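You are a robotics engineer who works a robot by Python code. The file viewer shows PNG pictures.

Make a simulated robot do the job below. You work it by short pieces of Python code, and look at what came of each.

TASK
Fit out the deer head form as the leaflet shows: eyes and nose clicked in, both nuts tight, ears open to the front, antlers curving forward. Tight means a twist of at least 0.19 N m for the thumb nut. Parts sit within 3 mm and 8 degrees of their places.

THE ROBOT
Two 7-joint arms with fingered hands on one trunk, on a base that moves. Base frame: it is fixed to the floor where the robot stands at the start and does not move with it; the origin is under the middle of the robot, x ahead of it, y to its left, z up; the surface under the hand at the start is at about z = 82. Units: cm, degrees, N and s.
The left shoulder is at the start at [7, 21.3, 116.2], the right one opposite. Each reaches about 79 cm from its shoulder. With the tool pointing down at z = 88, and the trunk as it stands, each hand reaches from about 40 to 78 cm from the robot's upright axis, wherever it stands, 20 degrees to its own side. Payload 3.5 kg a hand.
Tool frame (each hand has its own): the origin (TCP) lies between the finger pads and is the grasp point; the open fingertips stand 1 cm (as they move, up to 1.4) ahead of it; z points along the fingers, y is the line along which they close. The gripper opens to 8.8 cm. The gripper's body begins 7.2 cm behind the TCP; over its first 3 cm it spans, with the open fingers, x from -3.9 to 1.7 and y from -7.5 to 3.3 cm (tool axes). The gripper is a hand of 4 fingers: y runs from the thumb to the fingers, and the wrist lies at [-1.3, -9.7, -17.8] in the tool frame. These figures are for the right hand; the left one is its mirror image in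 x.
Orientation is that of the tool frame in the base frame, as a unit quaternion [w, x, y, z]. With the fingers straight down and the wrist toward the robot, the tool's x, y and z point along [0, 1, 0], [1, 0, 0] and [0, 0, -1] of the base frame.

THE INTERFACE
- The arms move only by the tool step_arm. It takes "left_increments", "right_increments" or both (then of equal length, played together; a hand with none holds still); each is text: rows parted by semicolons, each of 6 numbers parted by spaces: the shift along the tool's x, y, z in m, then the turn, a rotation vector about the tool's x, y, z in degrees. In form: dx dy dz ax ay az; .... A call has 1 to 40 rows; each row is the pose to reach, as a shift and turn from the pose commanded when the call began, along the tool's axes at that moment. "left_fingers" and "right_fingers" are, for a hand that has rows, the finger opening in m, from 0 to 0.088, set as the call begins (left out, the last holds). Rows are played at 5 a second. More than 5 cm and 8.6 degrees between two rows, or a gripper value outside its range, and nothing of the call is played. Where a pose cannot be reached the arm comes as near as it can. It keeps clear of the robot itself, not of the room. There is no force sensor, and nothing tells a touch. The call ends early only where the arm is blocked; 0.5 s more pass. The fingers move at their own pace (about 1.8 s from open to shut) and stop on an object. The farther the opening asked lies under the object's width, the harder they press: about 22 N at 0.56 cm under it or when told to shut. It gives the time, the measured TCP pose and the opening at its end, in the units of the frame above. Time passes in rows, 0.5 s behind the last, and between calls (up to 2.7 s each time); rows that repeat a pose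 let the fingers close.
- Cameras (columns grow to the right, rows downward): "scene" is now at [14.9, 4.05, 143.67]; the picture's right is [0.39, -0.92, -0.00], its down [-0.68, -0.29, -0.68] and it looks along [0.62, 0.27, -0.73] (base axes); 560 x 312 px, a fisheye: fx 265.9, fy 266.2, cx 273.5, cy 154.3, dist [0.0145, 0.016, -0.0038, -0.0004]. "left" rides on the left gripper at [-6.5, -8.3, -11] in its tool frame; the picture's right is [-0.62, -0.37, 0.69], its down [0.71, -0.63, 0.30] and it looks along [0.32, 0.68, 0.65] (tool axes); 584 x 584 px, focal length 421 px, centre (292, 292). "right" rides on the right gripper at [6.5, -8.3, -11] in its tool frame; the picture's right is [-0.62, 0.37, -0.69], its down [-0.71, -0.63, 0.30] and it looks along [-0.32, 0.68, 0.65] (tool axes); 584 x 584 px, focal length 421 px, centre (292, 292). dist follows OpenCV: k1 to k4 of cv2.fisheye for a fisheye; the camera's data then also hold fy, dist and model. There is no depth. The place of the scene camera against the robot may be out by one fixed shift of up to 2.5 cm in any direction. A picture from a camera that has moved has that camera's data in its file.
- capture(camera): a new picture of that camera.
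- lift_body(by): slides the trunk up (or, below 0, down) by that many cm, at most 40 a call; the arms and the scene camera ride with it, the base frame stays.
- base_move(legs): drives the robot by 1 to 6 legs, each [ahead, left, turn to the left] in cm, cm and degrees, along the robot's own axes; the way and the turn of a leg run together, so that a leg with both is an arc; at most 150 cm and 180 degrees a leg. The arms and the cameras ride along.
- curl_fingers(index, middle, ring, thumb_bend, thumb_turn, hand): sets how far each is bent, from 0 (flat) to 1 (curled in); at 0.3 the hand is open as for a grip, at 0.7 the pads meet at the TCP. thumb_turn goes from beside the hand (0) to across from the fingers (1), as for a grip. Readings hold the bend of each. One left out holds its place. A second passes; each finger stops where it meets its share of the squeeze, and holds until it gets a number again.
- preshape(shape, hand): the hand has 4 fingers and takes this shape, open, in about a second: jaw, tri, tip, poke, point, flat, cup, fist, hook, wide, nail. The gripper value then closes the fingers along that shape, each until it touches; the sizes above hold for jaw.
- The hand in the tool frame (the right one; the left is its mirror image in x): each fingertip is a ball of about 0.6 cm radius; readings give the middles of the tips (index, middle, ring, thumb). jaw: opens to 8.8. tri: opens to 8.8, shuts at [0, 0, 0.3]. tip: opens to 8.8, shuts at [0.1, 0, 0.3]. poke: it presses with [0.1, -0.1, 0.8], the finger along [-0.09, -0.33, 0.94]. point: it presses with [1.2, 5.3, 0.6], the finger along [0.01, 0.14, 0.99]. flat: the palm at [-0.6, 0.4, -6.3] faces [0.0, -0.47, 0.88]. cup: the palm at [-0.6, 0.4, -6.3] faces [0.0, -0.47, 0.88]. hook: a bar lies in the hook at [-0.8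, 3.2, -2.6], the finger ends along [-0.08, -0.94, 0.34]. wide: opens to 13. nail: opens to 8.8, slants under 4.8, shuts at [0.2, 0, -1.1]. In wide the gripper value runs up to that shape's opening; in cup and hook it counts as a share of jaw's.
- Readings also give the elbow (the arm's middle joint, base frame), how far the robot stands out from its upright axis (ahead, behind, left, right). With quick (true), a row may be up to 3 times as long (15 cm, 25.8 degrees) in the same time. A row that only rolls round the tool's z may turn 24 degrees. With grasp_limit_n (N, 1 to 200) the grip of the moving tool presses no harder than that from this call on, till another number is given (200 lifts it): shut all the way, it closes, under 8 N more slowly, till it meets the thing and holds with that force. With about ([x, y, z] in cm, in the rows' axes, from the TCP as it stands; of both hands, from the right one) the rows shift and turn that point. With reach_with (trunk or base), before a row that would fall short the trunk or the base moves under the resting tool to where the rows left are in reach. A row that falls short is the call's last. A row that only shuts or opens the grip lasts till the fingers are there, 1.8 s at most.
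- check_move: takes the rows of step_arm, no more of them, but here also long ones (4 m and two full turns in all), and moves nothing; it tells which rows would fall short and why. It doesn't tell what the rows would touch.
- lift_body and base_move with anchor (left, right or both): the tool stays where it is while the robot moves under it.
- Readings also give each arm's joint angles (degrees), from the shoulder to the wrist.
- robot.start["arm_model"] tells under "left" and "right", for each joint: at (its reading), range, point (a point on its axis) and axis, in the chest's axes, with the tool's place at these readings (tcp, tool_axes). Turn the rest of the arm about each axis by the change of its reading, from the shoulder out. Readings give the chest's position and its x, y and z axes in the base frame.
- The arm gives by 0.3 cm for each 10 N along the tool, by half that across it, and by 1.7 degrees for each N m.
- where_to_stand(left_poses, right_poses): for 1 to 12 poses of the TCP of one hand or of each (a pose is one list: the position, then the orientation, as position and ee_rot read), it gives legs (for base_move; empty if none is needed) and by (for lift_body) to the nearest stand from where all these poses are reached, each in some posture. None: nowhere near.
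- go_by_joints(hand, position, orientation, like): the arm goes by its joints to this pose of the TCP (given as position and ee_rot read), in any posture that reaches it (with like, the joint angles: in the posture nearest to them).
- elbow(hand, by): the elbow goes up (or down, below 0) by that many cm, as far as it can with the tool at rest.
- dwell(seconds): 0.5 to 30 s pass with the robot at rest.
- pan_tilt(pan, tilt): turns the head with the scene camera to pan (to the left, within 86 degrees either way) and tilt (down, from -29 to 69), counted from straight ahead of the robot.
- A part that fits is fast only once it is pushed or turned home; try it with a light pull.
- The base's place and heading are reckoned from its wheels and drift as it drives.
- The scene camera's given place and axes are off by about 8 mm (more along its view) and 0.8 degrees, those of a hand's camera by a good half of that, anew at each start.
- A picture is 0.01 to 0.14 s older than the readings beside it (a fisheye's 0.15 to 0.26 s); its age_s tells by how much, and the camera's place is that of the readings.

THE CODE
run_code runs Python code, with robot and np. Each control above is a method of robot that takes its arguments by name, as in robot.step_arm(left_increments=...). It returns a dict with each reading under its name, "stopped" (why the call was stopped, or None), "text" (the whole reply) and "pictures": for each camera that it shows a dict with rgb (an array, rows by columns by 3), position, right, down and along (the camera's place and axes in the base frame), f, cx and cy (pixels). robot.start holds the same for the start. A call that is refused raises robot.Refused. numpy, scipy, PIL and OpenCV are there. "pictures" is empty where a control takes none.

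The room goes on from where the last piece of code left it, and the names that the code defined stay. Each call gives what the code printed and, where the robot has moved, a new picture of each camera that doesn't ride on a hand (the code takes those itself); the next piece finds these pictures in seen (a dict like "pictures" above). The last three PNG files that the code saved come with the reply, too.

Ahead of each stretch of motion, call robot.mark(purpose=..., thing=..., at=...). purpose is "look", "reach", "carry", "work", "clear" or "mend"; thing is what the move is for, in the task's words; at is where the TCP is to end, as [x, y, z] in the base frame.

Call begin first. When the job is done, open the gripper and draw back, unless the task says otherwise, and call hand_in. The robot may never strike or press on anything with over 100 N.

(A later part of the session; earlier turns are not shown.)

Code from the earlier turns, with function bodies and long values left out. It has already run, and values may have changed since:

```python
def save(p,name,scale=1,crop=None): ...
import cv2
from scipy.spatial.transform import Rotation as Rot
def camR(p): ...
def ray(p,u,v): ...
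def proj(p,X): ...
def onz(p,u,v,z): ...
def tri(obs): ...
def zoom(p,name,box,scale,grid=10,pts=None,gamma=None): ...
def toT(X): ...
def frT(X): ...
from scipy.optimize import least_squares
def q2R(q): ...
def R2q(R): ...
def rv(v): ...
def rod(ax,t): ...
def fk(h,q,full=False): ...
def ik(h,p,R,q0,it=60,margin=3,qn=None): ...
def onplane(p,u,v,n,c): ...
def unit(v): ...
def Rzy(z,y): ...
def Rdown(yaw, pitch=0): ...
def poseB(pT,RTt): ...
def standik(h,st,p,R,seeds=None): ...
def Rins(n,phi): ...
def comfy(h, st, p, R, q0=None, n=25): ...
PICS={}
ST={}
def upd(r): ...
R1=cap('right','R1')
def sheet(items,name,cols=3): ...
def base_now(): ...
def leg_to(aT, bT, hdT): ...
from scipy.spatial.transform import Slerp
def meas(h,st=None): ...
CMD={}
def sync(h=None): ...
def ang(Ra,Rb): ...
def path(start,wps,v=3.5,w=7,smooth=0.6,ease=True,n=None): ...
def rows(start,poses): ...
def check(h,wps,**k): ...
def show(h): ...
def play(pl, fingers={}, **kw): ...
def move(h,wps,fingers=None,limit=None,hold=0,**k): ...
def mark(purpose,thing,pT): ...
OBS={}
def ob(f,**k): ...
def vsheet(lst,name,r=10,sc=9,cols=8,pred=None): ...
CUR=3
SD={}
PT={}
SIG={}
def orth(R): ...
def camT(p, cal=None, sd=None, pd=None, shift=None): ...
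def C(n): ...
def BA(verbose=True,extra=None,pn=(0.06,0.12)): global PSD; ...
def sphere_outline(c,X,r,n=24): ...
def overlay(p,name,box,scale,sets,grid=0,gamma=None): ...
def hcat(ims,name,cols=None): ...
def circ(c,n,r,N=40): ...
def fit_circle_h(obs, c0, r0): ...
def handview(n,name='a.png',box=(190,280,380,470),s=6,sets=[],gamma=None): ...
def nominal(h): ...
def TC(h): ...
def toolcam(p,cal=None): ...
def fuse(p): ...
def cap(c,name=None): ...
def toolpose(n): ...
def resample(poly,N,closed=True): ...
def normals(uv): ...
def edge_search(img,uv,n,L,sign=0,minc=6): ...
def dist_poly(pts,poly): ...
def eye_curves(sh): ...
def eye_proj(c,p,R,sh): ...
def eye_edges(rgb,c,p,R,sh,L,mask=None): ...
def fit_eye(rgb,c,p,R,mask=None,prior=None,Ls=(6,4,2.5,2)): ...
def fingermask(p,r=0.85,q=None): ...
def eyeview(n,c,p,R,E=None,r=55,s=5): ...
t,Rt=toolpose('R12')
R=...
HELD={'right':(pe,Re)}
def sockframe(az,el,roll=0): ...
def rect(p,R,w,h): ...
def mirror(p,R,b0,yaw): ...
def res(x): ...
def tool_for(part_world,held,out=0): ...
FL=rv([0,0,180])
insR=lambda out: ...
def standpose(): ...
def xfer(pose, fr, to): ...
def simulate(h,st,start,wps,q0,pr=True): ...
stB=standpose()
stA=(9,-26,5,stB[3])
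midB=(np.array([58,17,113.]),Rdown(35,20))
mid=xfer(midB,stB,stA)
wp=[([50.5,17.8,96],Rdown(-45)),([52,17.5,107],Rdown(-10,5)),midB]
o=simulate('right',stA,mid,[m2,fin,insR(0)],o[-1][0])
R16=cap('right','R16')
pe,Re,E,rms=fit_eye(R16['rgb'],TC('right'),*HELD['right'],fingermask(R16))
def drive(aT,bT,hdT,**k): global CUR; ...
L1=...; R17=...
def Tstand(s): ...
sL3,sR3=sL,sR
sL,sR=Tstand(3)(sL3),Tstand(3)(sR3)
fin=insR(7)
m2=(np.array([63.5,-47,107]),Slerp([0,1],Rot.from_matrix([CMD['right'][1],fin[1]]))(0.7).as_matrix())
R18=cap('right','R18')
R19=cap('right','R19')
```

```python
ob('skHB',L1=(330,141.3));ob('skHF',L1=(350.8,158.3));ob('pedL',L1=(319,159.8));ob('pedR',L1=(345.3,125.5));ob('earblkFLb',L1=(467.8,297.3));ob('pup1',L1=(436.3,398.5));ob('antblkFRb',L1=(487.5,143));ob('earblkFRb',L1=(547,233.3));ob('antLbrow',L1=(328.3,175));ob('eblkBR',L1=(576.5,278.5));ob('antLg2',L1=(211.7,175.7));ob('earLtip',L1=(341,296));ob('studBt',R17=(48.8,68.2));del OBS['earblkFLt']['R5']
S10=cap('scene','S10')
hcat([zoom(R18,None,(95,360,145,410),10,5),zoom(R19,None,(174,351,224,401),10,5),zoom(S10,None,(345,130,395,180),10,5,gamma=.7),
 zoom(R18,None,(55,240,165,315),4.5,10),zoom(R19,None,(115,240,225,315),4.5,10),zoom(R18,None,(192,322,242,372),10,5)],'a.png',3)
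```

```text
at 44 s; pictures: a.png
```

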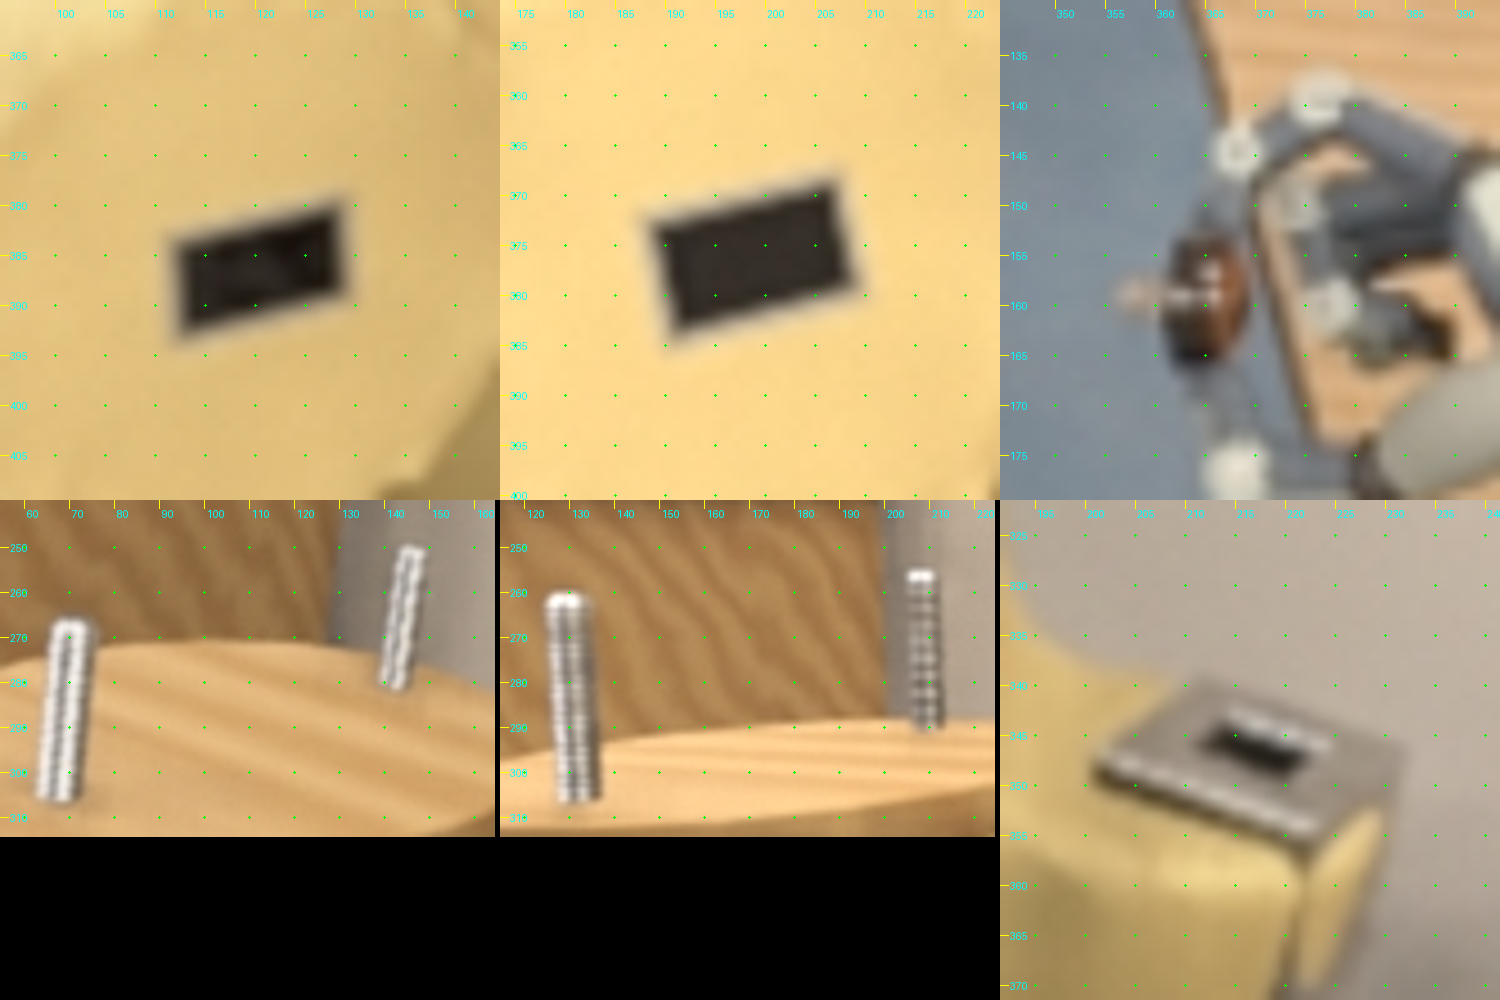

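```python
def quad(n,corners,L=2.5,it=3,sign=1):
    a=PICS[n]['rgb'].astype(float).mean(2);c=np.array(corners,float)
    for _ in range(it):
        ls=[];m=c.mean(0)
        for i in range(4):
            p,q=c[i],c[(i+1)%4];t=np.linspace(.2,.8,13);uv=p+t[:,None]*(q-p);d=unit(q-p);nn=np.array([d[1],-d[0]]);nn*=np.sign(nn@(p-m))
            e,ok=edge_search(a,uv,np.tile(nn,(13,1)),L,sign,2);e=e[ok];mu=e.mean(0);v=np.linalg.svd(e-mu)[2][1];ls.append((v,v@mu))
        c=np.array([np.linalg.solve([ls[i-1][0],ls[i][0]],[ls[i-1][1],ls[i][1]]) for i in range(4)])
    return c
def qcentre(c):
    t=np.linalg.solve(np.c_[c[2]-c[0],c[1]-c[3]],c[1]-c[0]);return c[0]+t[0]*(c[2]-c[0])
QR={'R18':quad('R18',[(111.5,383.5),(128.5,379.7),(129,389),(112,393.5)]),'R19':quad('R19',[(188,372.3),(207,368.3),(209.3,379.3),(190.5,384)])}
for n in QR: ob('sockR',**{n:qcentre(QR[n])})
ob('studFt',R18=(70.6,267),R19=(129.6,261));ob('studBt',R18=(145.8,250.6),R19=(208.3,255.5));ob('studFb',R18=(67.7,304.8),R19=(132,305.7),R1=(152,274));ob('studBb',R18=(141.8,280.5),R19=(209.6,289.8),R1=(201.7,219.2),R17=(29.5,94))
ob('earSR',R18=(217.3,346));ob('baseBR',R18=(232.5,453),R19=(350,490));SIG['sockR']=0.3
BA(False)
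for f in('sockR','sockL','studFt','studFb','studBt','studBb','earSR','earSL','noseS'):print(f,PT[f],PSD[f])
def fit_slot(Q,p0,R0,wh=(1.07,.59),pw=None):
    def res(x):
        R=R0@rv(x[3:6]);o=[]
        for n,pts in Q.items():
            uv=proj(C(n),rect(x[:3],R,*x[6:8]))
            for q_ in pts: o+=list((uv[np.linalg.norm(uv-q_,axis=1).argmin()]-q_)/.3)
        return np.r_[o,x[3:6]/1.5,(x[6:8]-wh)/.03,(x[:3]-p0)/(pw or .3)]
    s=least_squares(res,np.r_[p0,0,0,0,wh]);print('slot',s.x,np.sqrt(np.mean(s.fun**2)));return s.x[:3],R0@rv(s.x[3:6])
sR=fit_slot(QR,PT['sockR'],Tstand(3)(sR3)[1]);print(sR)
for n in('R17','R18','R19'):
    pe,Re,E,rms=fit_eye(PICS[n]['rgb'],TC('right'),*HELD['right'],fingermask(PICS[n]));print(pe,'axis',Re[:,2],'pupil',Re[:,0],rms)
eyeview('R19',TC('right'),pe,Re,E,55,8).save('a.png')
```

```text
rms 0.5007765656921264 prior rms 0.43920974991912015 it 4
  outlier baseBL L0 [-1.98  0.14]
  outlier pup1 R5 [1.89 0.8 ]
  outlier antRtip R5 [-0.25  2.28]
left [ 0.08  0.08 -0.02  0.14  0.34  0.5 ] +- [0.21 0.19 0.22 0.19 0.17 0.18]
right [-0.09 -0.04 -0.96 -0.46 -0.05  0.53] +- [0.12 0.1  0.1  0.14 0.12 0.14]
sockR [ 68.72 -37.19  99.7 ] [0.15 0.12 0.12]
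sockL [ 68.82 -26.67  99.64] [0.14 0.13 0.13]
studFt [ 70.15 -31.92 105.28] [0.14 0.12 0.11]
studFb [ 70.12 -31.96 102.8 ] [0.15 0.12 0.12]
studBt [ 78.09 -31.97 105.31] [0.17 0.11 0.12]
studBb [ 78.14 -31.95 102.8 ] [0.18 0.12 0.13]
earSR [ 78.1  -39.23  99.53] [0.21 0.11 0.15]
earSL [ 77.8  -24.75  99.88] [0.59 0.15 0.65]
noseS [ 53.54 -31.8   95.93] [0.29 0.21 0.36]
slot [ 68.72 -37.17  99.7   -0.27   1.15   0.04   1.01   0.53] 0.7075726829799557
(array([ 68.72, -37.17,  99.7 ]), array([[ 0.9 ,  0.16, -0.42],
       [-0.44,  0.3 , -0.84],
       [-0.01,  0.94,  0.34]]))
[ 0.05  0.05 -0.11] axis [ 0.04 -0.08 -1.  ] pupil [ 0.64 -0.76  0.08] 0.1616128309815421
[ 0.07  0.05 -0.09] axis [ 0.03 -0.08 -1.  ] pupil [ 0.64 -0.76  0.08] 0.1943333745964636
[ 0.07  0.03 -0.11] axis [ 0.05 -0.08 -1.  ] pupil [ 0.64 -0.76  0.1 ] 0.17444262851641434
at 44 s; pictures: a.png
```

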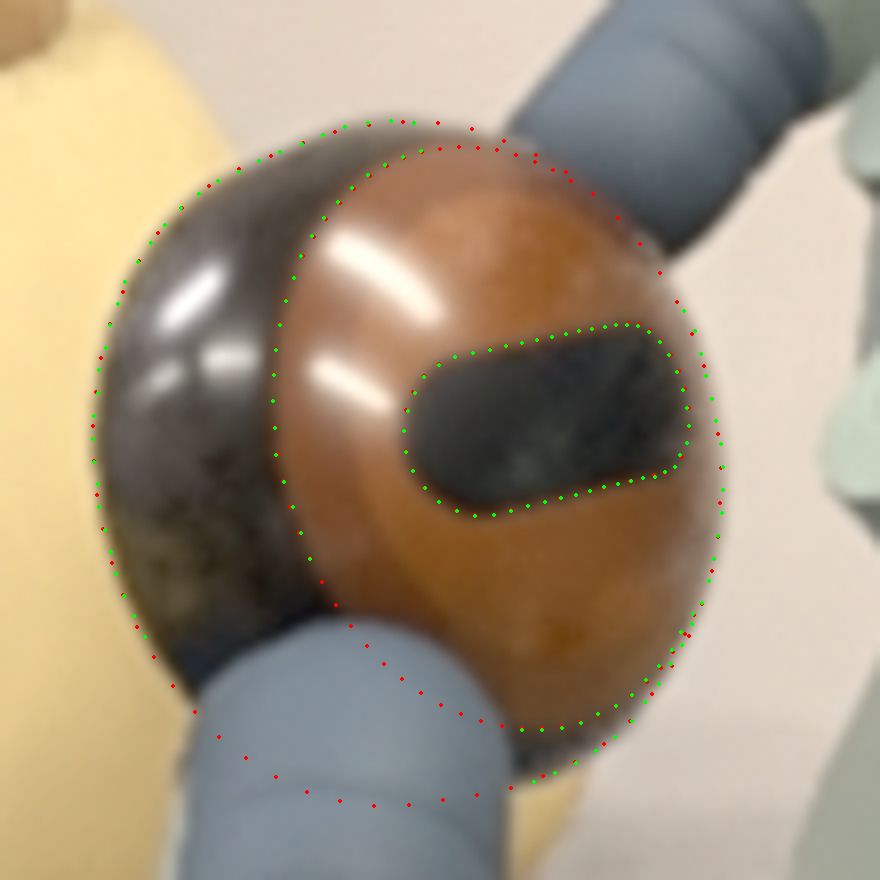

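```python
HELD['right']=(np.array([.06,.045,-.1]),orth(Re+fit_eye(R17['rgb'],TC('right'),pe,Re,fingermask(R17))[1]))
def corr(h,n,target):
    # command that brings the tool, as seen in picture n, to target (CMD was in force at n)
    t,R=toolpose(n);c,Rc=CMD[h];return target[0]+(c-t),Rc@R.T@target[1]
move('right',[corr('right','R19',insR(2.8))],v=1.5)
R20=cap('right','R20')
uv=proj(C('R20'),rect(*sR,1.01,.53));QR['R20']=quad('R20',uv,L=4);print(uv,QR['R20'])
ob('sockR',R20=qcentre(QR['R20']))
pe,Re,E,rms=fit_eye(R20['rgb'],TC('right'),*HELD['right'],fingermask(R20));print(pe,'axis',Re[:,2],'pupil',Re[:,0],rms)
overlay(R20,'a.png',(140,230,380,450),5,[uv,QR['R20']],10)
```

```text
right at [ 67.71 -39.63 100.57] err [ 0.07 -0.02  0.04] rot err [-0.13 -0.26  0.31] open 2.48 q [98.5, 58.9, 35.5, 101.3, -51.3, 3.1, -46.6]
[[247.69 364.09]
 [228.05 368.29]
 [230.72 380.93]
 [250.36 376.23]] [[247.16 364.3 ]
 [228.22 368.72]
 [230.77 381.03]
 [249.65 376.29]]
[ 0.05  0.05 -0.08] axis [ 0.05 -0.09 -1.  ] pupil [ 0.64 -0.76  0.1 ] 0.22255044208991412
at 46 s; pictures: scene, a.png
```

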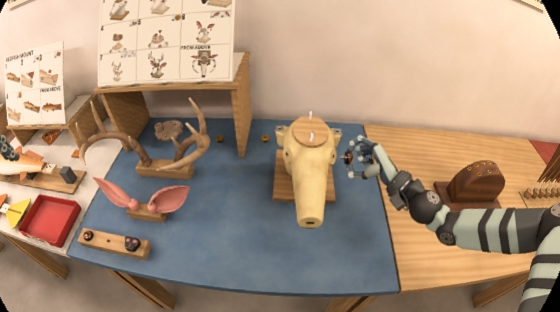

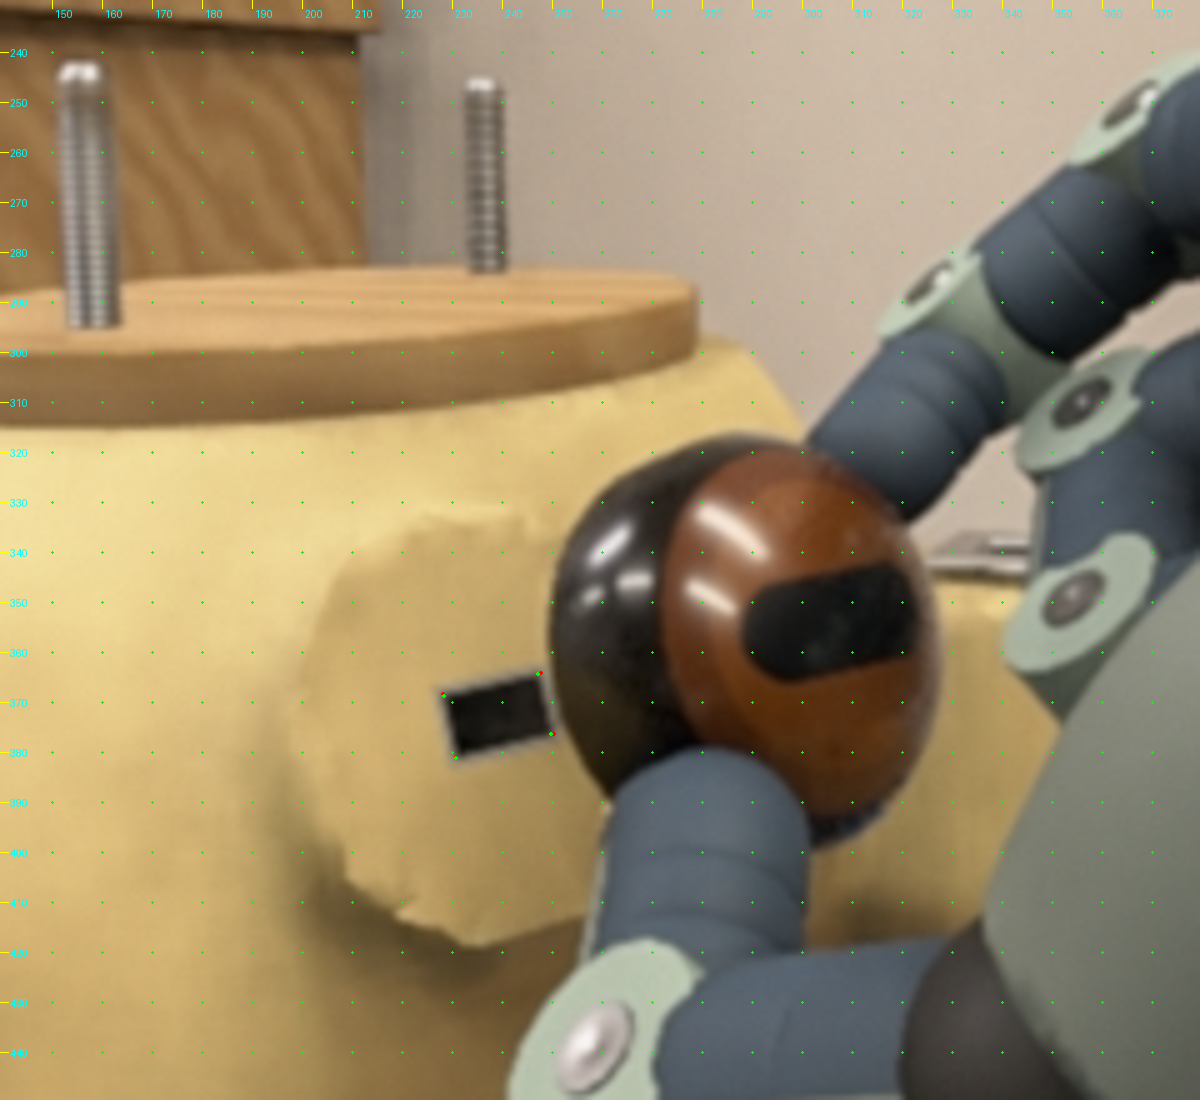

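```python
ob('studFt',R20=(155.7,242.8),**{});ob('studBt',R20=(235.8,245.8));ob('studFb',R20=(158.2,294.5));ob('studBb',R20=(237,283.5))
BA(False);sR=fit_slot(QR,PT['sockR'],sR[1])
def rel_eye(h,n,sock,held=None):
    p=PICS[n];pe,Re,E,rms=fit_eye(p['rgb'],TC(h),*(held or HELD[h]),fingermask(p));t,R=toolpose(n)
    pw,Rw=t+R@pe,R@Re;S=sock[1]
    print(n,'in tool',pe,Re[:,2],'| in socket frame',S.T@(pw-sock[0]),'peg tip',S.T@(pw-1.3*Rw[:,2]-sock[0]),'tilt',np.degrees((S.T@Rw[:,2])[:2]),'roll',round(float(np.degrees(np.arctan((S.T@Rw[:,0])[1]/(S.T@Rw[:,0])[0]))),1),'rms',round(rms,2))
    return pe,Re,E
rel_eye('right','R20',sR)
mark('work','eye',insR(0)[0])
move('right',[corr('right','R20',insR(1.5)),corr('right','R20',insR(0.6))],v=0.5)
R21=cap('right','R21');pe,Re,E=rel_eye('right','R21',sR)
overlay(R21,'a.png',(140,230,380,450),5,[proj(C('R21'),np.array([PT[k] for k in('studFt','studBt','studFb','studBb')])),proj(C('R21'),circ(sR[0],sR[1][:,2],1.89))],10)
```

```text
rms 0.4975358677946951 prior rms 0.43645530026689144 it 2
  outlier baseBL L0 [-1.96  0.15]
  outlier pup1 R5 [1.9  0.79]
  outlier antRtip R5 [-0.25  2.28]
left [ 0.04  0.07 -0.01  0.14  0.34  0.52] +- [0.2  0.19 0.22 0.19 0.17 0.17]
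right [-0.07 -0.04 -0.97 -0.47 -0.07  0.54] +- [0.12 0.1  0.1  0.14 0.12 0.14]
slot [ 68.74 -37.17  99.68   0.07   1.21   0.18   1.01   0.53] 0.6686020167077361
R20 in tool [ 0.05  0.05 -0.1 ] [ 0.05 -0.08 -1.  ] | in socket frame [0.05 0.02 2.92] peg tip [0.09 0.02 1.62] tilt [-1.64 -0.03] roll 0.0 rms 0.23
right at [ 68.56 -37.57  99.85] err [0.05 0.05 0.13] rot err [-0.07  0.02 -0.24] open 2.41 q [95.8, 54.7, 37.1, 98.4, -52.1, 4.7, -45.0]
R21 in tool [-0.01  0.07 -0.08] [ 0.08 -0.13 -0.99] | in socket frame [ 0.01 -0.04  0.61] peg tip [ 0.1  -0.03 -0.69] tilt [-3.87 -0.28] roll 0.6 rms 0.29
at 48 s; pictures: scene, a.png
```

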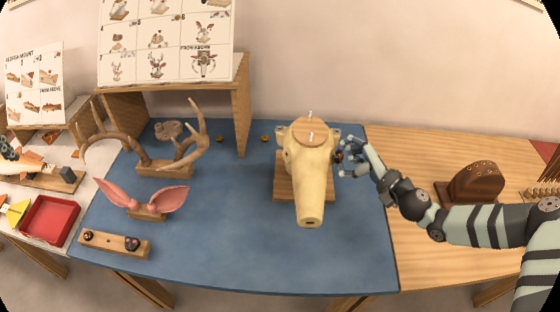

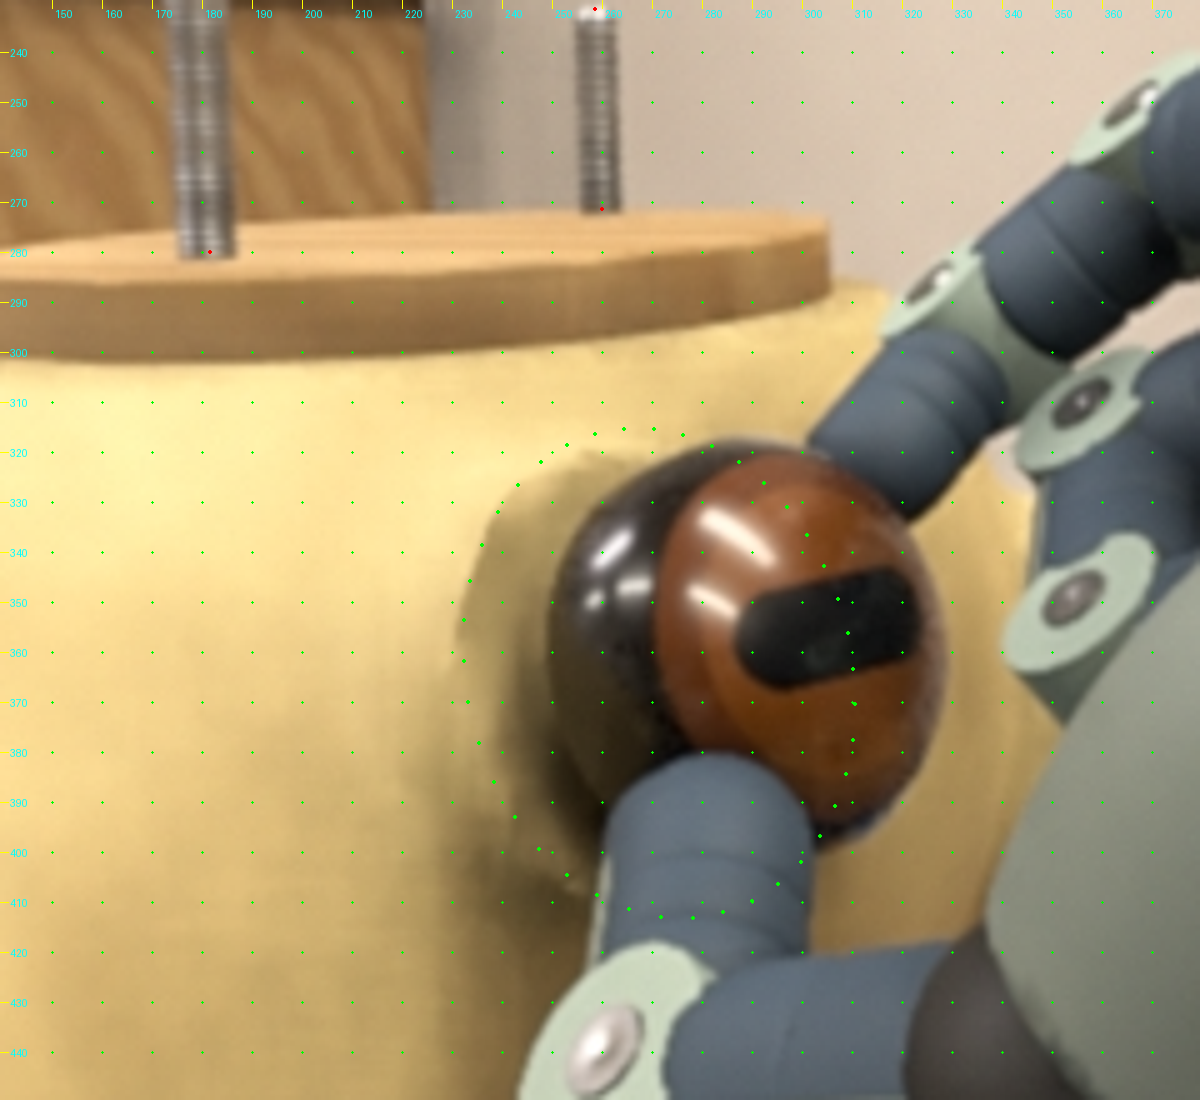

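```python
def along(h,n,d): return (CMD[h][0]+np.array(n)*d,CMD[h][1])
nrm=sR[1][:,2]
move('right',[along('right',nrm,-0.85)],v=0.25,fingers=0,limit=10,hold=1)
R22=cap('right','R22');pe,Re,E=rel_eye('right','R22',sR,(pe,Re));print(ST['right_fingertips'])
overlay(R22,'a.png',(140,200,380,450),5,[proj(C('R22'),np.array([PT[k] for k in('studFt','studBt','studFb','studBb')])),proj(C('R22'),circ(sR[0],sR[1][:,2],1.53))],10)
```

```text
right at [ 68.78 -36.97  99.54] err [-0.08 -0.08  0.11] rot err [-0.07  0.02 -0.24] open 2.37 q [95.0, 53.4, 37.6, 97.6, -52.3, 5.5, -44.8]
R22 in tool [-0.02  0.12 -0.07] [ 0.06 -0.12 -0.99] | in socket frame [ 0.09 -0.09 -0.04] peg tip [ 0.15 -0.07 -1.34] tilt [-2.55 -0.78] roll 0.4 rms 0.35
[[0.07, 1.81, -1.07], [-0.69, -0.12, -4.91], [-2.01, -0.48, -5.56], [0.12, -1.98, -1.15]]
at 49 s; pictures: scene, a.png
```

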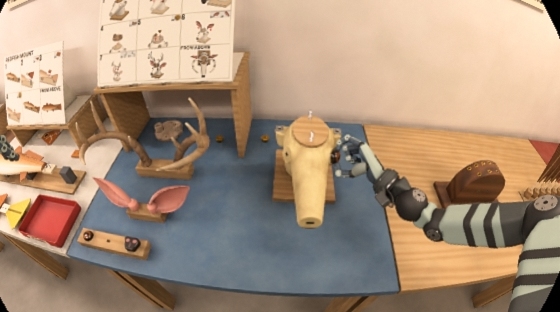

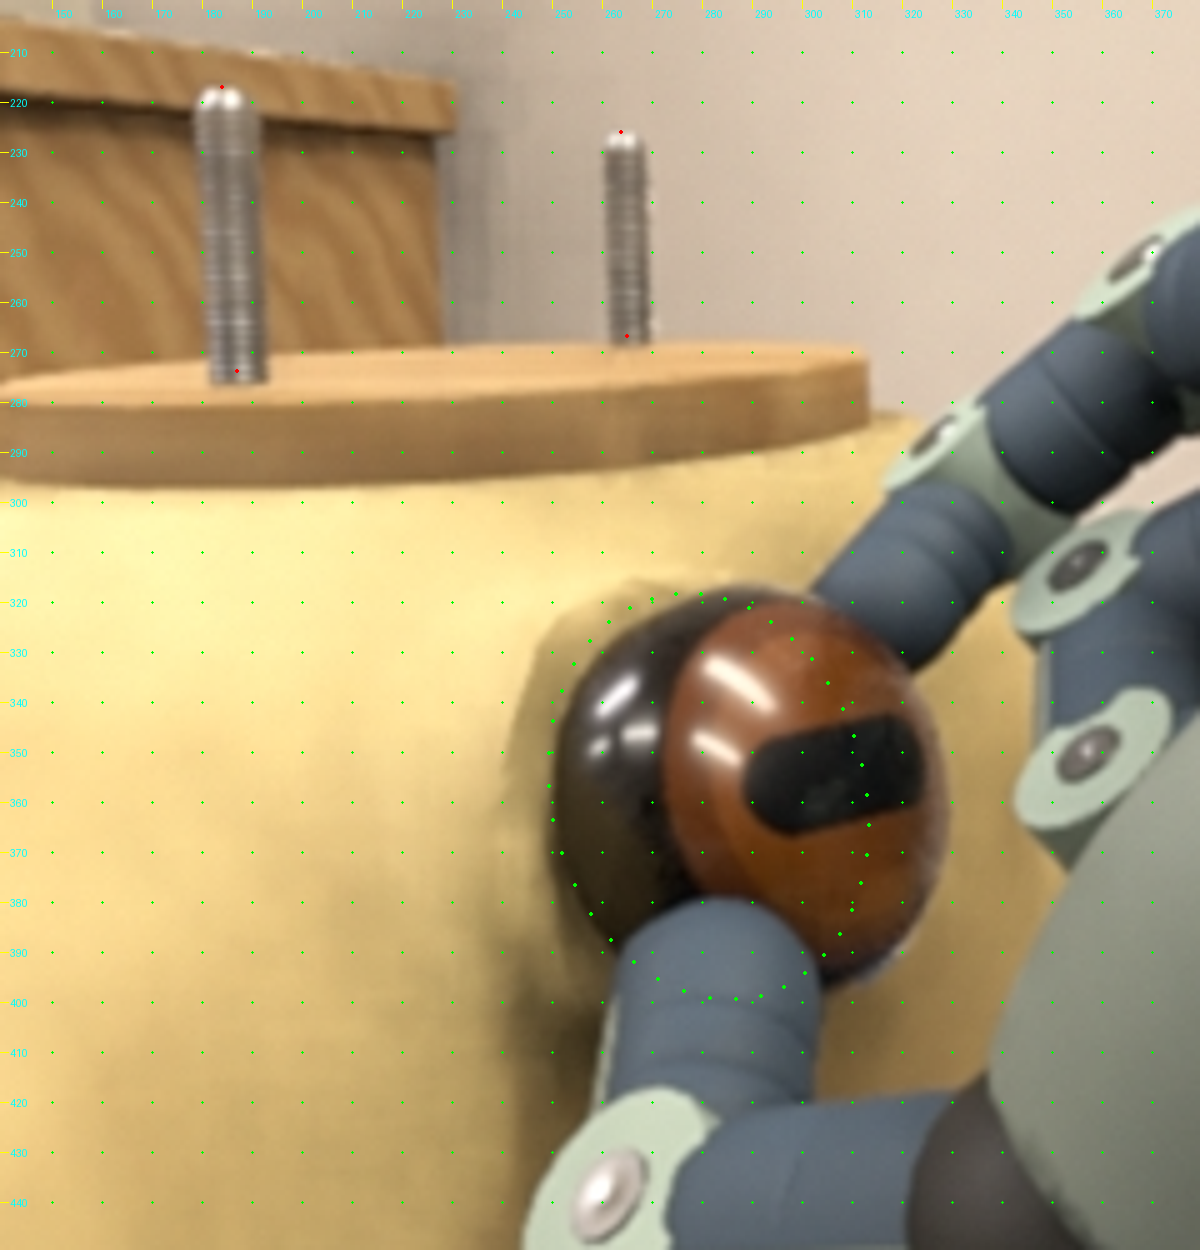

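```python
def track(na,nb,pts,r=12,s=10):
    # shift of small patches from picture na to nb
    a=cv2.cvtColor(PICS[na]['rgb'].astype('uint8'),cv2.COLOR_RGB2GRAY);b=cv2.cvtColor(PICS[nb]['rgb'].astype('uint8'),cv2.COLOR_RGB2GRAY);out=[]
    for pt in pts:
        u,v=int(round(pt[0])),int(round(pt[1]));du,dv=(int(round(pt[2])),int(round(pt[3]))) if len(pt)>2 else (0,0)
        T=a[v-r:v+r+1,u-r:u+r+1];y0,x0=max(v+dv-r-s,0),max(u+du-r-s,0);W=b[y0:v+dv+r+s+1,x0:u+du+r+s+1]
        M=cv2.matchTemplate(W,T,cv2.TM_CCOEFF_NORMED);j,i=np.unravel_index(M.argmax(),M.shape)
        f=lambda l,c,r_:0.5*(l-r_)/(l-2*c+r_)
        di=f(M[j,i-1],M[j,i],M[j,i+1]) if 0<i<M.shape[1]-1 else 0;dj=f(M[j-1,i],M[j,i],M[j+1,i]) if 0<j<M.shape[0]-1 else 0
        out.append([x0+i+di+r-u,y0+j+dj+r-v,M.max()])
    return np.array(out)
move('right',[along('right',nrm,-0.3)],v=0.15,hold=1)
R23=cap('right','R23');pe,Re,E=rel_eye('right','R23',sR,(pe,Re));print(ST['right_fingertips'])
print(track('R22','R23',[(184,220),(187,274),(264,228),(310,273),(228,220),(100,300),(296,357),(262,440)]))
hcat([zoom(PICS[n],None,(220,280,360,430),5,10) for n in('R22','R23')],'a.png')
```

```text
right at [ 68.9  -36.93  99.54] err [-0.07 -0.3   0.21] rot err [ 0.09 -0.12  0.15] open 2.38 q [94.8, 53.0, 37.7, 97.0, -52.4, 5.2, -44.4]
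R23 in tool [-0.03  0.15 -0.07] [ 0.06 -0.11 -0.99] | in socket frame [ 0.21  0.02 -0.25] peg tip [ 0.25  0.03 -1.55] tilt [-1.74 -0.46] roll 0.6 rms 0.28
[[0.07, 1.81, -1.07], [-0.69, -0.12, -4.91], [-2.01, -0.48, -5.56], [0.09, -2.06, -1.23]]
[[ 1.4  -0.48  0.96]
 [ 1.49 -0.29  0.95]
 [ 2.01 -0.6   0.98]
 [ 2.1  -0.53  0.99]
 [ 2.13 -0.13  0.99]
 [ 1.78 -0.22  1.  ]
 [ 0.37 -0.52  0.99]
 [-0.04 -0.15  0.99]]
at 50 s; pictures: scene, a.png
```

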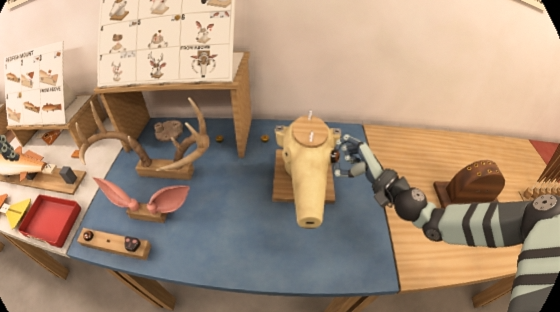

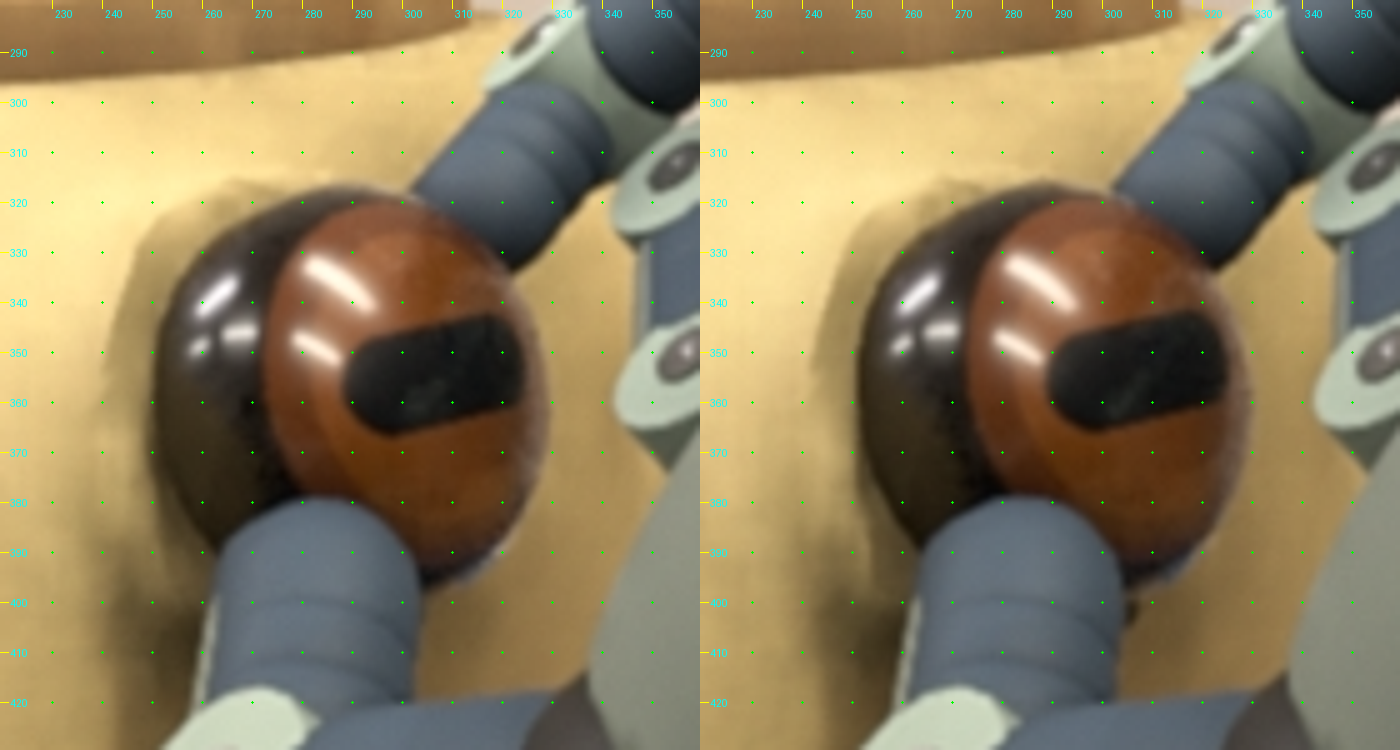

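```python
move('right',[along('right',nrm,0.5)],v=0.25,fingers=0,limit=4,hold=2)
move('right',[along('right',nrm,0.9)],v=0.3)
R24=cap('right','R24');print(ST['right_fingertips'])
print(track('R23','R24',[(185,220,-8,8),(187,274,-8,5),(310,273,-8,5),(100,300,-8,5),(296,357,-8,4),(262,440)],s=16))
hcat([zoom(PICS[n],None,(200,280,360,430),5,10) for n in('R23','R24')],'a.png')
```

```text
right at [ 68.88 -37.05  99.55] err [0.11 0.01 0.05] rot err [-0.04  0.07  0.3 ] open 2.58 q [95.2, 53.4, 37.5, 97.4, -52.3, 4.8, -44.4]
right at [ 68.45 -37.75  99.84] err [0.03 0.08 0.04] rot err [-0.04  0.07  0.3 ] open 1.52 q [96.2, 55.0, 36.7, 98.5, -52.1, 4.0, -44.8]
[[0.22, 1.05, -1.12], [-0.65, -0.32, -4.15], [-2.07, -0.64, -4.84], [0.07, -1.65, -1.09]]
[[-24.     0.45   0.67]
 [ -7.35   5.56   0.9 ]
 [-10.32   4.81   0.98]
 [ -2.26   3.7    0.99]
 [-15.22   2.76   0.96]
 [  4.23 -11.89   0.89]]
at 53 s; pictures: scene, a.png
```

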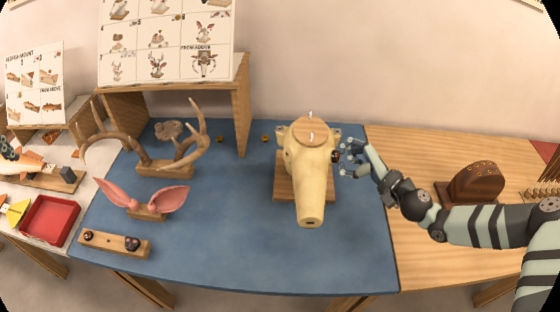

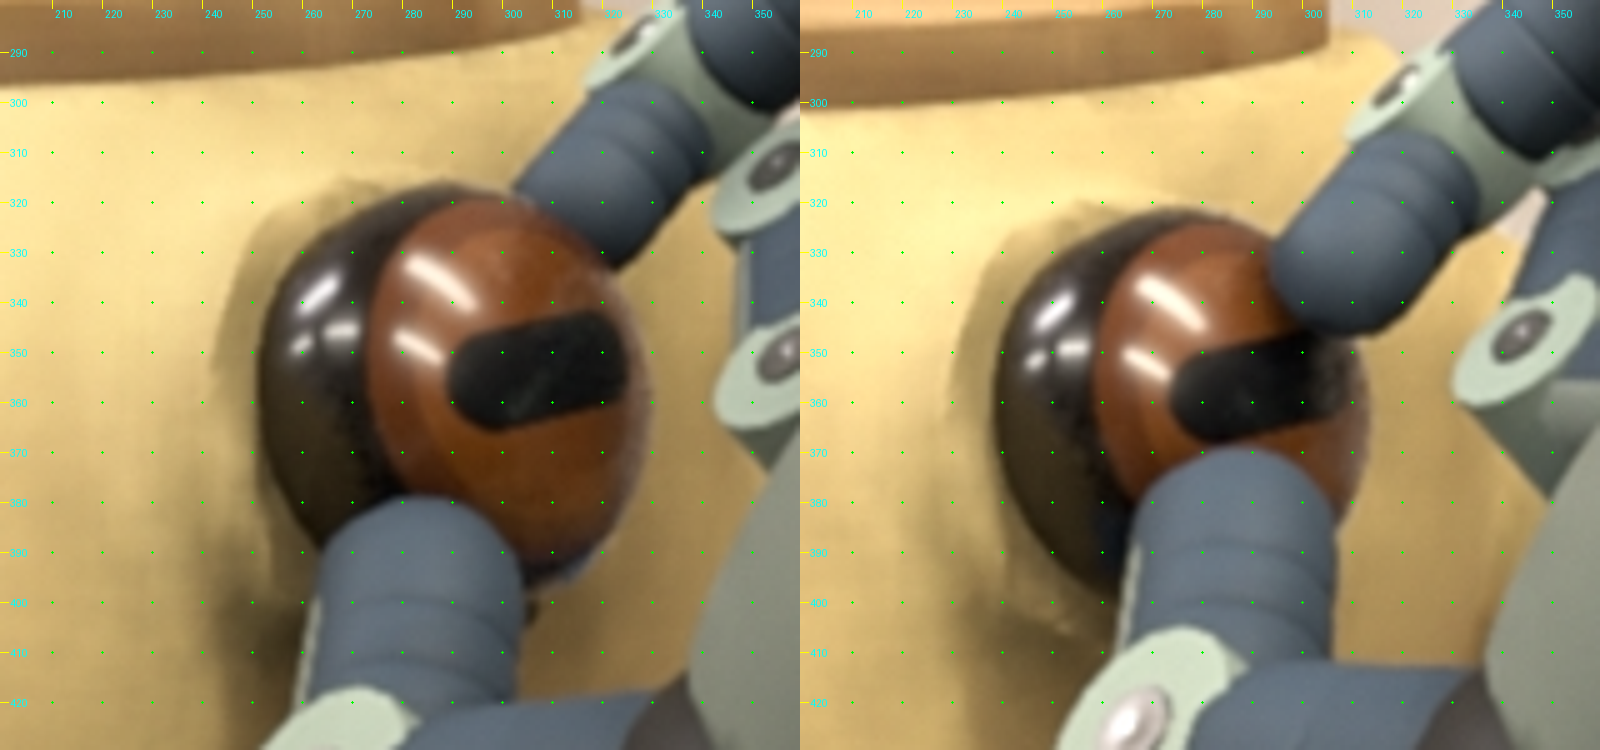

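```python
def snap(n,feats,ref=None,r=9):
    # carry observations from a near picture by template matching
    for f in feats:
        u,v=OBS[f][ref];d=proj(C(n),PT[f])-proj(C(ref),PT[f]);t=track(ref,n,[(u,v,*d)],r=r,s=5)[0]
        if t[2]>0.8: ob(f,**{n:(u+t[0],v+t[1])})
        else: print('no match',f,t)
prev='R20'
for n in('R21','R22','R23','R24'):
    snap(n,['studFt','studBt','studFb','studBb'],prev);prev=n
BA(False);sR=fit_slot(QR,PT['sockR'],sR[1])
for n in('R21','R22','R23'): rel_eye('right',n,sR,(pe,Re))
t,R=toolpose('R24');pe,Re,E=rel_eye('right','R24',sR,(R.T@(sR[0]-t),R.T@sR[1]@FL))
eyeview('R24',TC('right'),pe,Re,E,55,8).save('a.png')
```

```text
no match studFt [ 22.15 -18.01   0.4 ]
Traceback (most recent call last):
  File "code44", line 10, in <module>
    snap(n,['studFt','studBt','studFb','studBb'],prev);prev=n
    ~~~~^^^^^^^^^^^^^^^^^^^^^^^^^^^^^^^^^^^^^^^^^^^^^^
  File "code44", line 5, in snap
    u,v=OBS[f][ref];d=proj(C(n),PT[f])-proj(C(ref),PT[f]);t=track(ref,n,[(u,v,*d)],r=r,s=5)[0]
        ~~~~~~^^^^^
KeyError: 'R21'
at 53 s; pictures: none, as the robot has not moved
```

```python
ob('studFt',R22=(183.7,218.3))
for n,prev,fs in(('R22','R21',['studBt','studFb','studBb']),('R23','R22',['studFt','studBt','studFb','studBb']),('R24','R21',['studBt','studFb','studBb'])): snap(n,fs,prev)
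BA(False);sR=fit_slot(QR,PT['sockR'],sR[1])
for n in('R21','R22','R23'): rel_eye('right',n,sR,(pe,Re))
t,R=toolpose('R24');pe,Re,E=rel_eye('right','R24',sR,(R.T@(sR[0]-t),R.T@sR[1]@FL))
eyeview('R24',TC('right'),pe,Re,E,55,8).save('a.png')
```

```text
rms 0.4931660436248298 prior rms 0.41913266600632654 it 2
  outlier baseBL L0 [-1.95  0.15]
  outlier pup1 R5 [1.9  0.78]
  outlier antRtip R5 [-0.25  2.29]
left [0.02 0.07 0.03 0.15 0.35 0.54] +- [0.2  0.19 0.21 0.18 0.17 0.17]
right [-0.07 -0.05 -0.96 -0.5  -0.08  0.55] +- [0.11 0.1  0.09 0.13 0.12 0.13]
slot [ 68.75 -37.16  99.65   0.02   0.82  -0.03   1.02   0.53] 0.6374520166154028
R21 in tool [-0.01  0.06 -0.08] [ 0.08 -0.13 -0.99] | in socket frame [ 0.02 -0.02  0.64] peg tip [ 0.12 -0.01 -0.66] tilt [-4.66 -0.27] roll 0.6 rms 0.28
R22 in tool [-0.02  0.13 -0.06] [ 0.06 -0.12 -0.99] | in socket frame [ 0.09 -0.03 -0.03] peg tip [ 0.17 -0.01 -1.33] tilt [-3.44 -0.88] roll 0.1 rms 0.33
R23 in tool [-0.03  0.15 -0.06] [ 0.06 -0.1  -0.99] | in socket frame [ 0.19  0.03 -0.23] peg tip [ 0.25  0.04 -1.53] tilt [-2.51 -0.4 ] roll 0.6 rms 0.28
R24 in tool [-0.11  0.31  0.91] [ 0.07 -0.1  -0.99] | in socket frame [ 0.11  0.01 -0.14] peg tip [ 0.17  0.   -1.44] tilt [-2.36  0.29] roll 0.3 rms 0.19
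at 53 s; pictures: a.png
```

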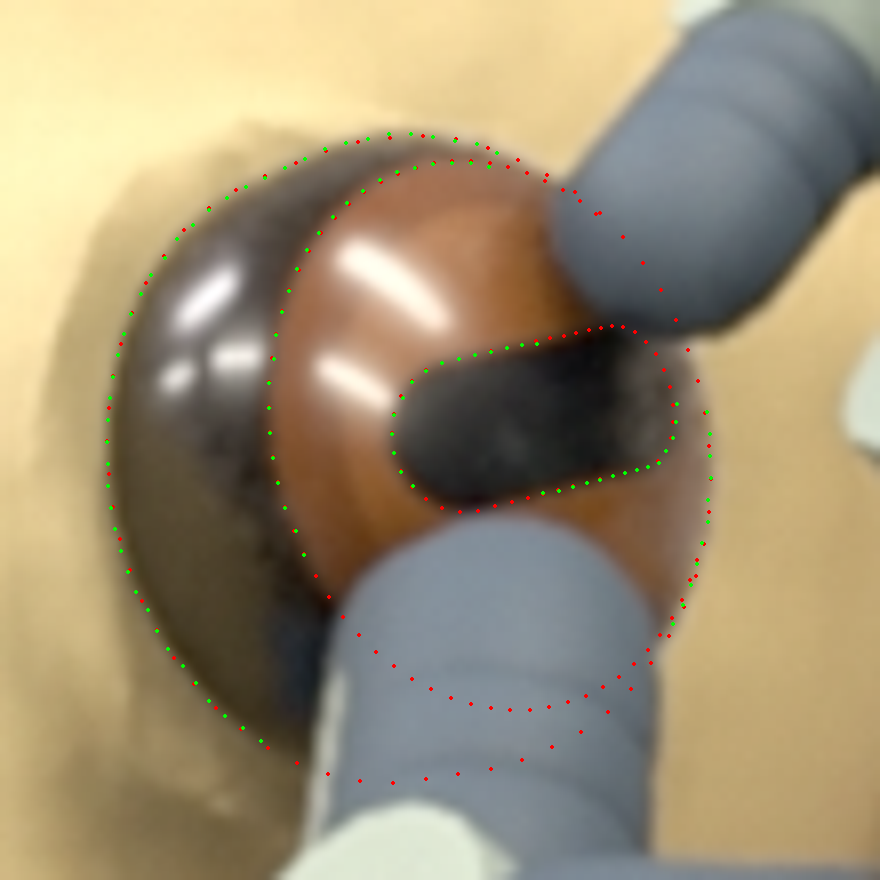

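```python
move('right',[along('right',nrm,-0.75)],v=0.25,fingers=1.1,limit=22,hold=1)
R25=cap('right','R25');print(ST['right_fingertips'])
print(track('R24','R25',[(181,279),(260,271),(303,277),(100,300),(220,220),(250,250),(281,360),(262,430)],s=12))
hcat([zoom(PICS[n],None,(200,280,360,430),5,10) for n in('R24','R25')],'a.png')
```

```text
right at [ 68.54 -37.53  99.66] err [-0.17 -0.34  0.11] rot err [ 0.14 -0.19 -0.07] open 0.71 q [95.5, 54.0, 37.1, 97.6, -52.5, 4.6, -44.5]
[[0.46, 0.59, -1.41], [-0.59, -0.32, -4.6], [-2.17, -0.58, -5.21], [0.2, -0.46, -1.44]]
[[-0.27 -1.66  0.92]
 [ 0.35 -1.4   0.96]
 [ 1.11 -1.42  0.99]
 [-1.83 -0.84  1.  ]
 [-0.82  0.14  0.99]
 [ 0.23 -0.87  0.97]
 [-0.38 -2.42  0.67]
 [ 8.42 -8.39  0.26]]
at 55 s; pictures: scene, a.png
```

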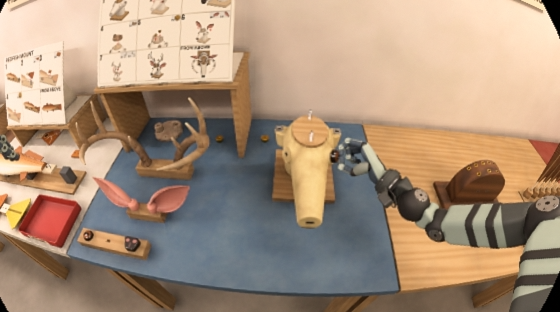

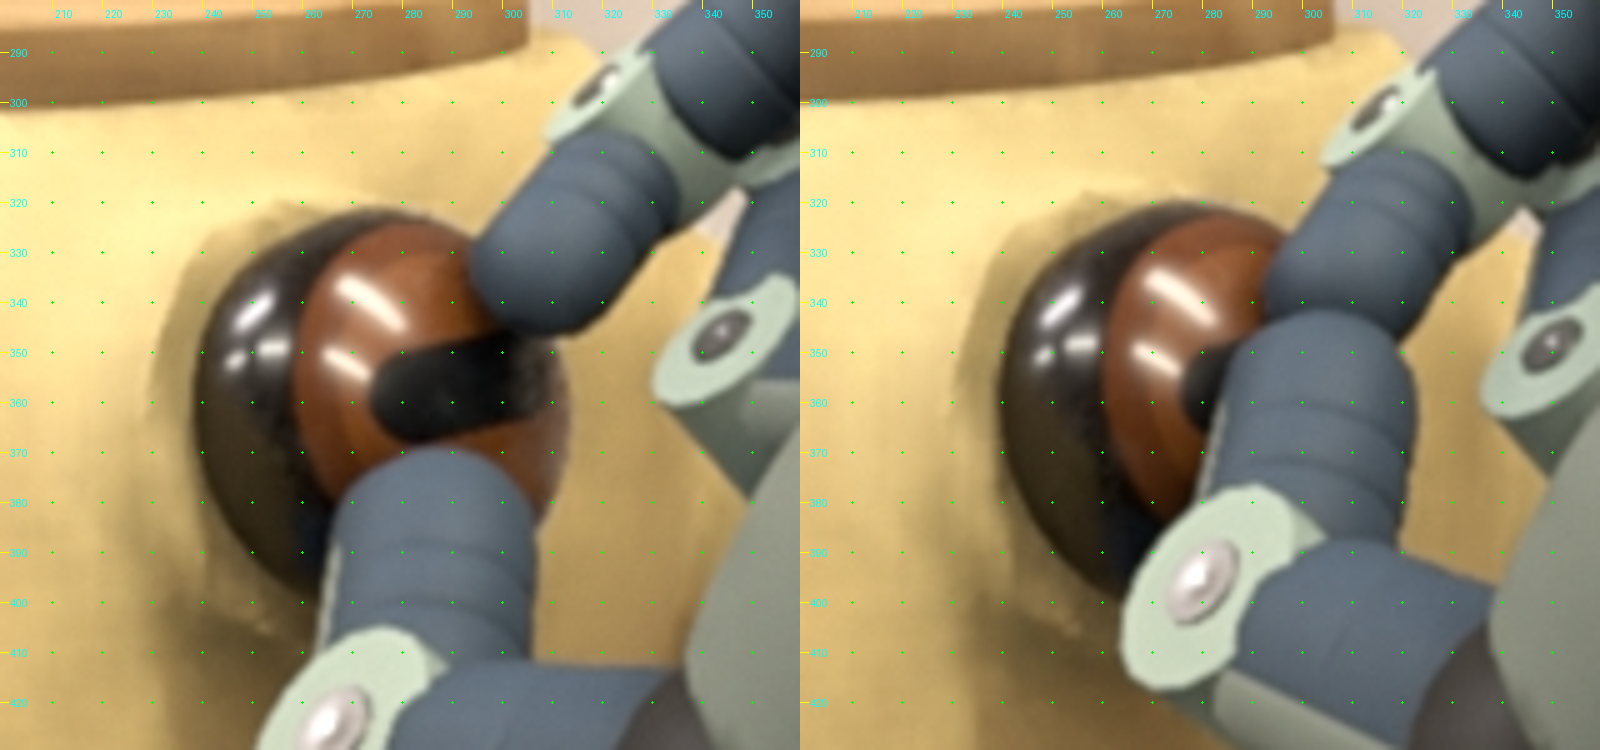

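```python
HF={'R':[(287.3,479.7),(312.3,467.4),(244.5,456),(321.5,263),(352,251.5)],'L':[(291.5,501),(319.7,513.5),(366,482.5),(266.5,266),(235.5,255)]}
def blob(p,uv,r,dark=True):
    a=p['rgb'].astype(float).mean(2);u,v=int(round(uv[0])),int(round(uv[1]));w=a[v-r:v+r+1,u-r:u+r+1];w=-w if dark else w
    w=np.maximum(w-(np.median(np.r_[w[0],w[-1],w[:,0],w[:,-1]])+w.max())/2,0);yy,xx=np.mgrid[-r:r+1,-r:r+1]
    return np.array([u+(w*xx).sum()/w.sum(),v+(w*yy).sum()/w.sum()])
for k,p in(('R',R1),('L',L1)):
    for i in(0,1): HF[k][i]=tuple(blob(p,HF[k][i],6))
hcat([overlay(p,None,(u-15,v-15,u+15,v+15),9,[np.array([[u,v]])]) for k,p in(('R',R1),('L',L1)) for u,v in HF[k]],'a.png',5)
```

```text
at 55 s; pictures: a.png
```

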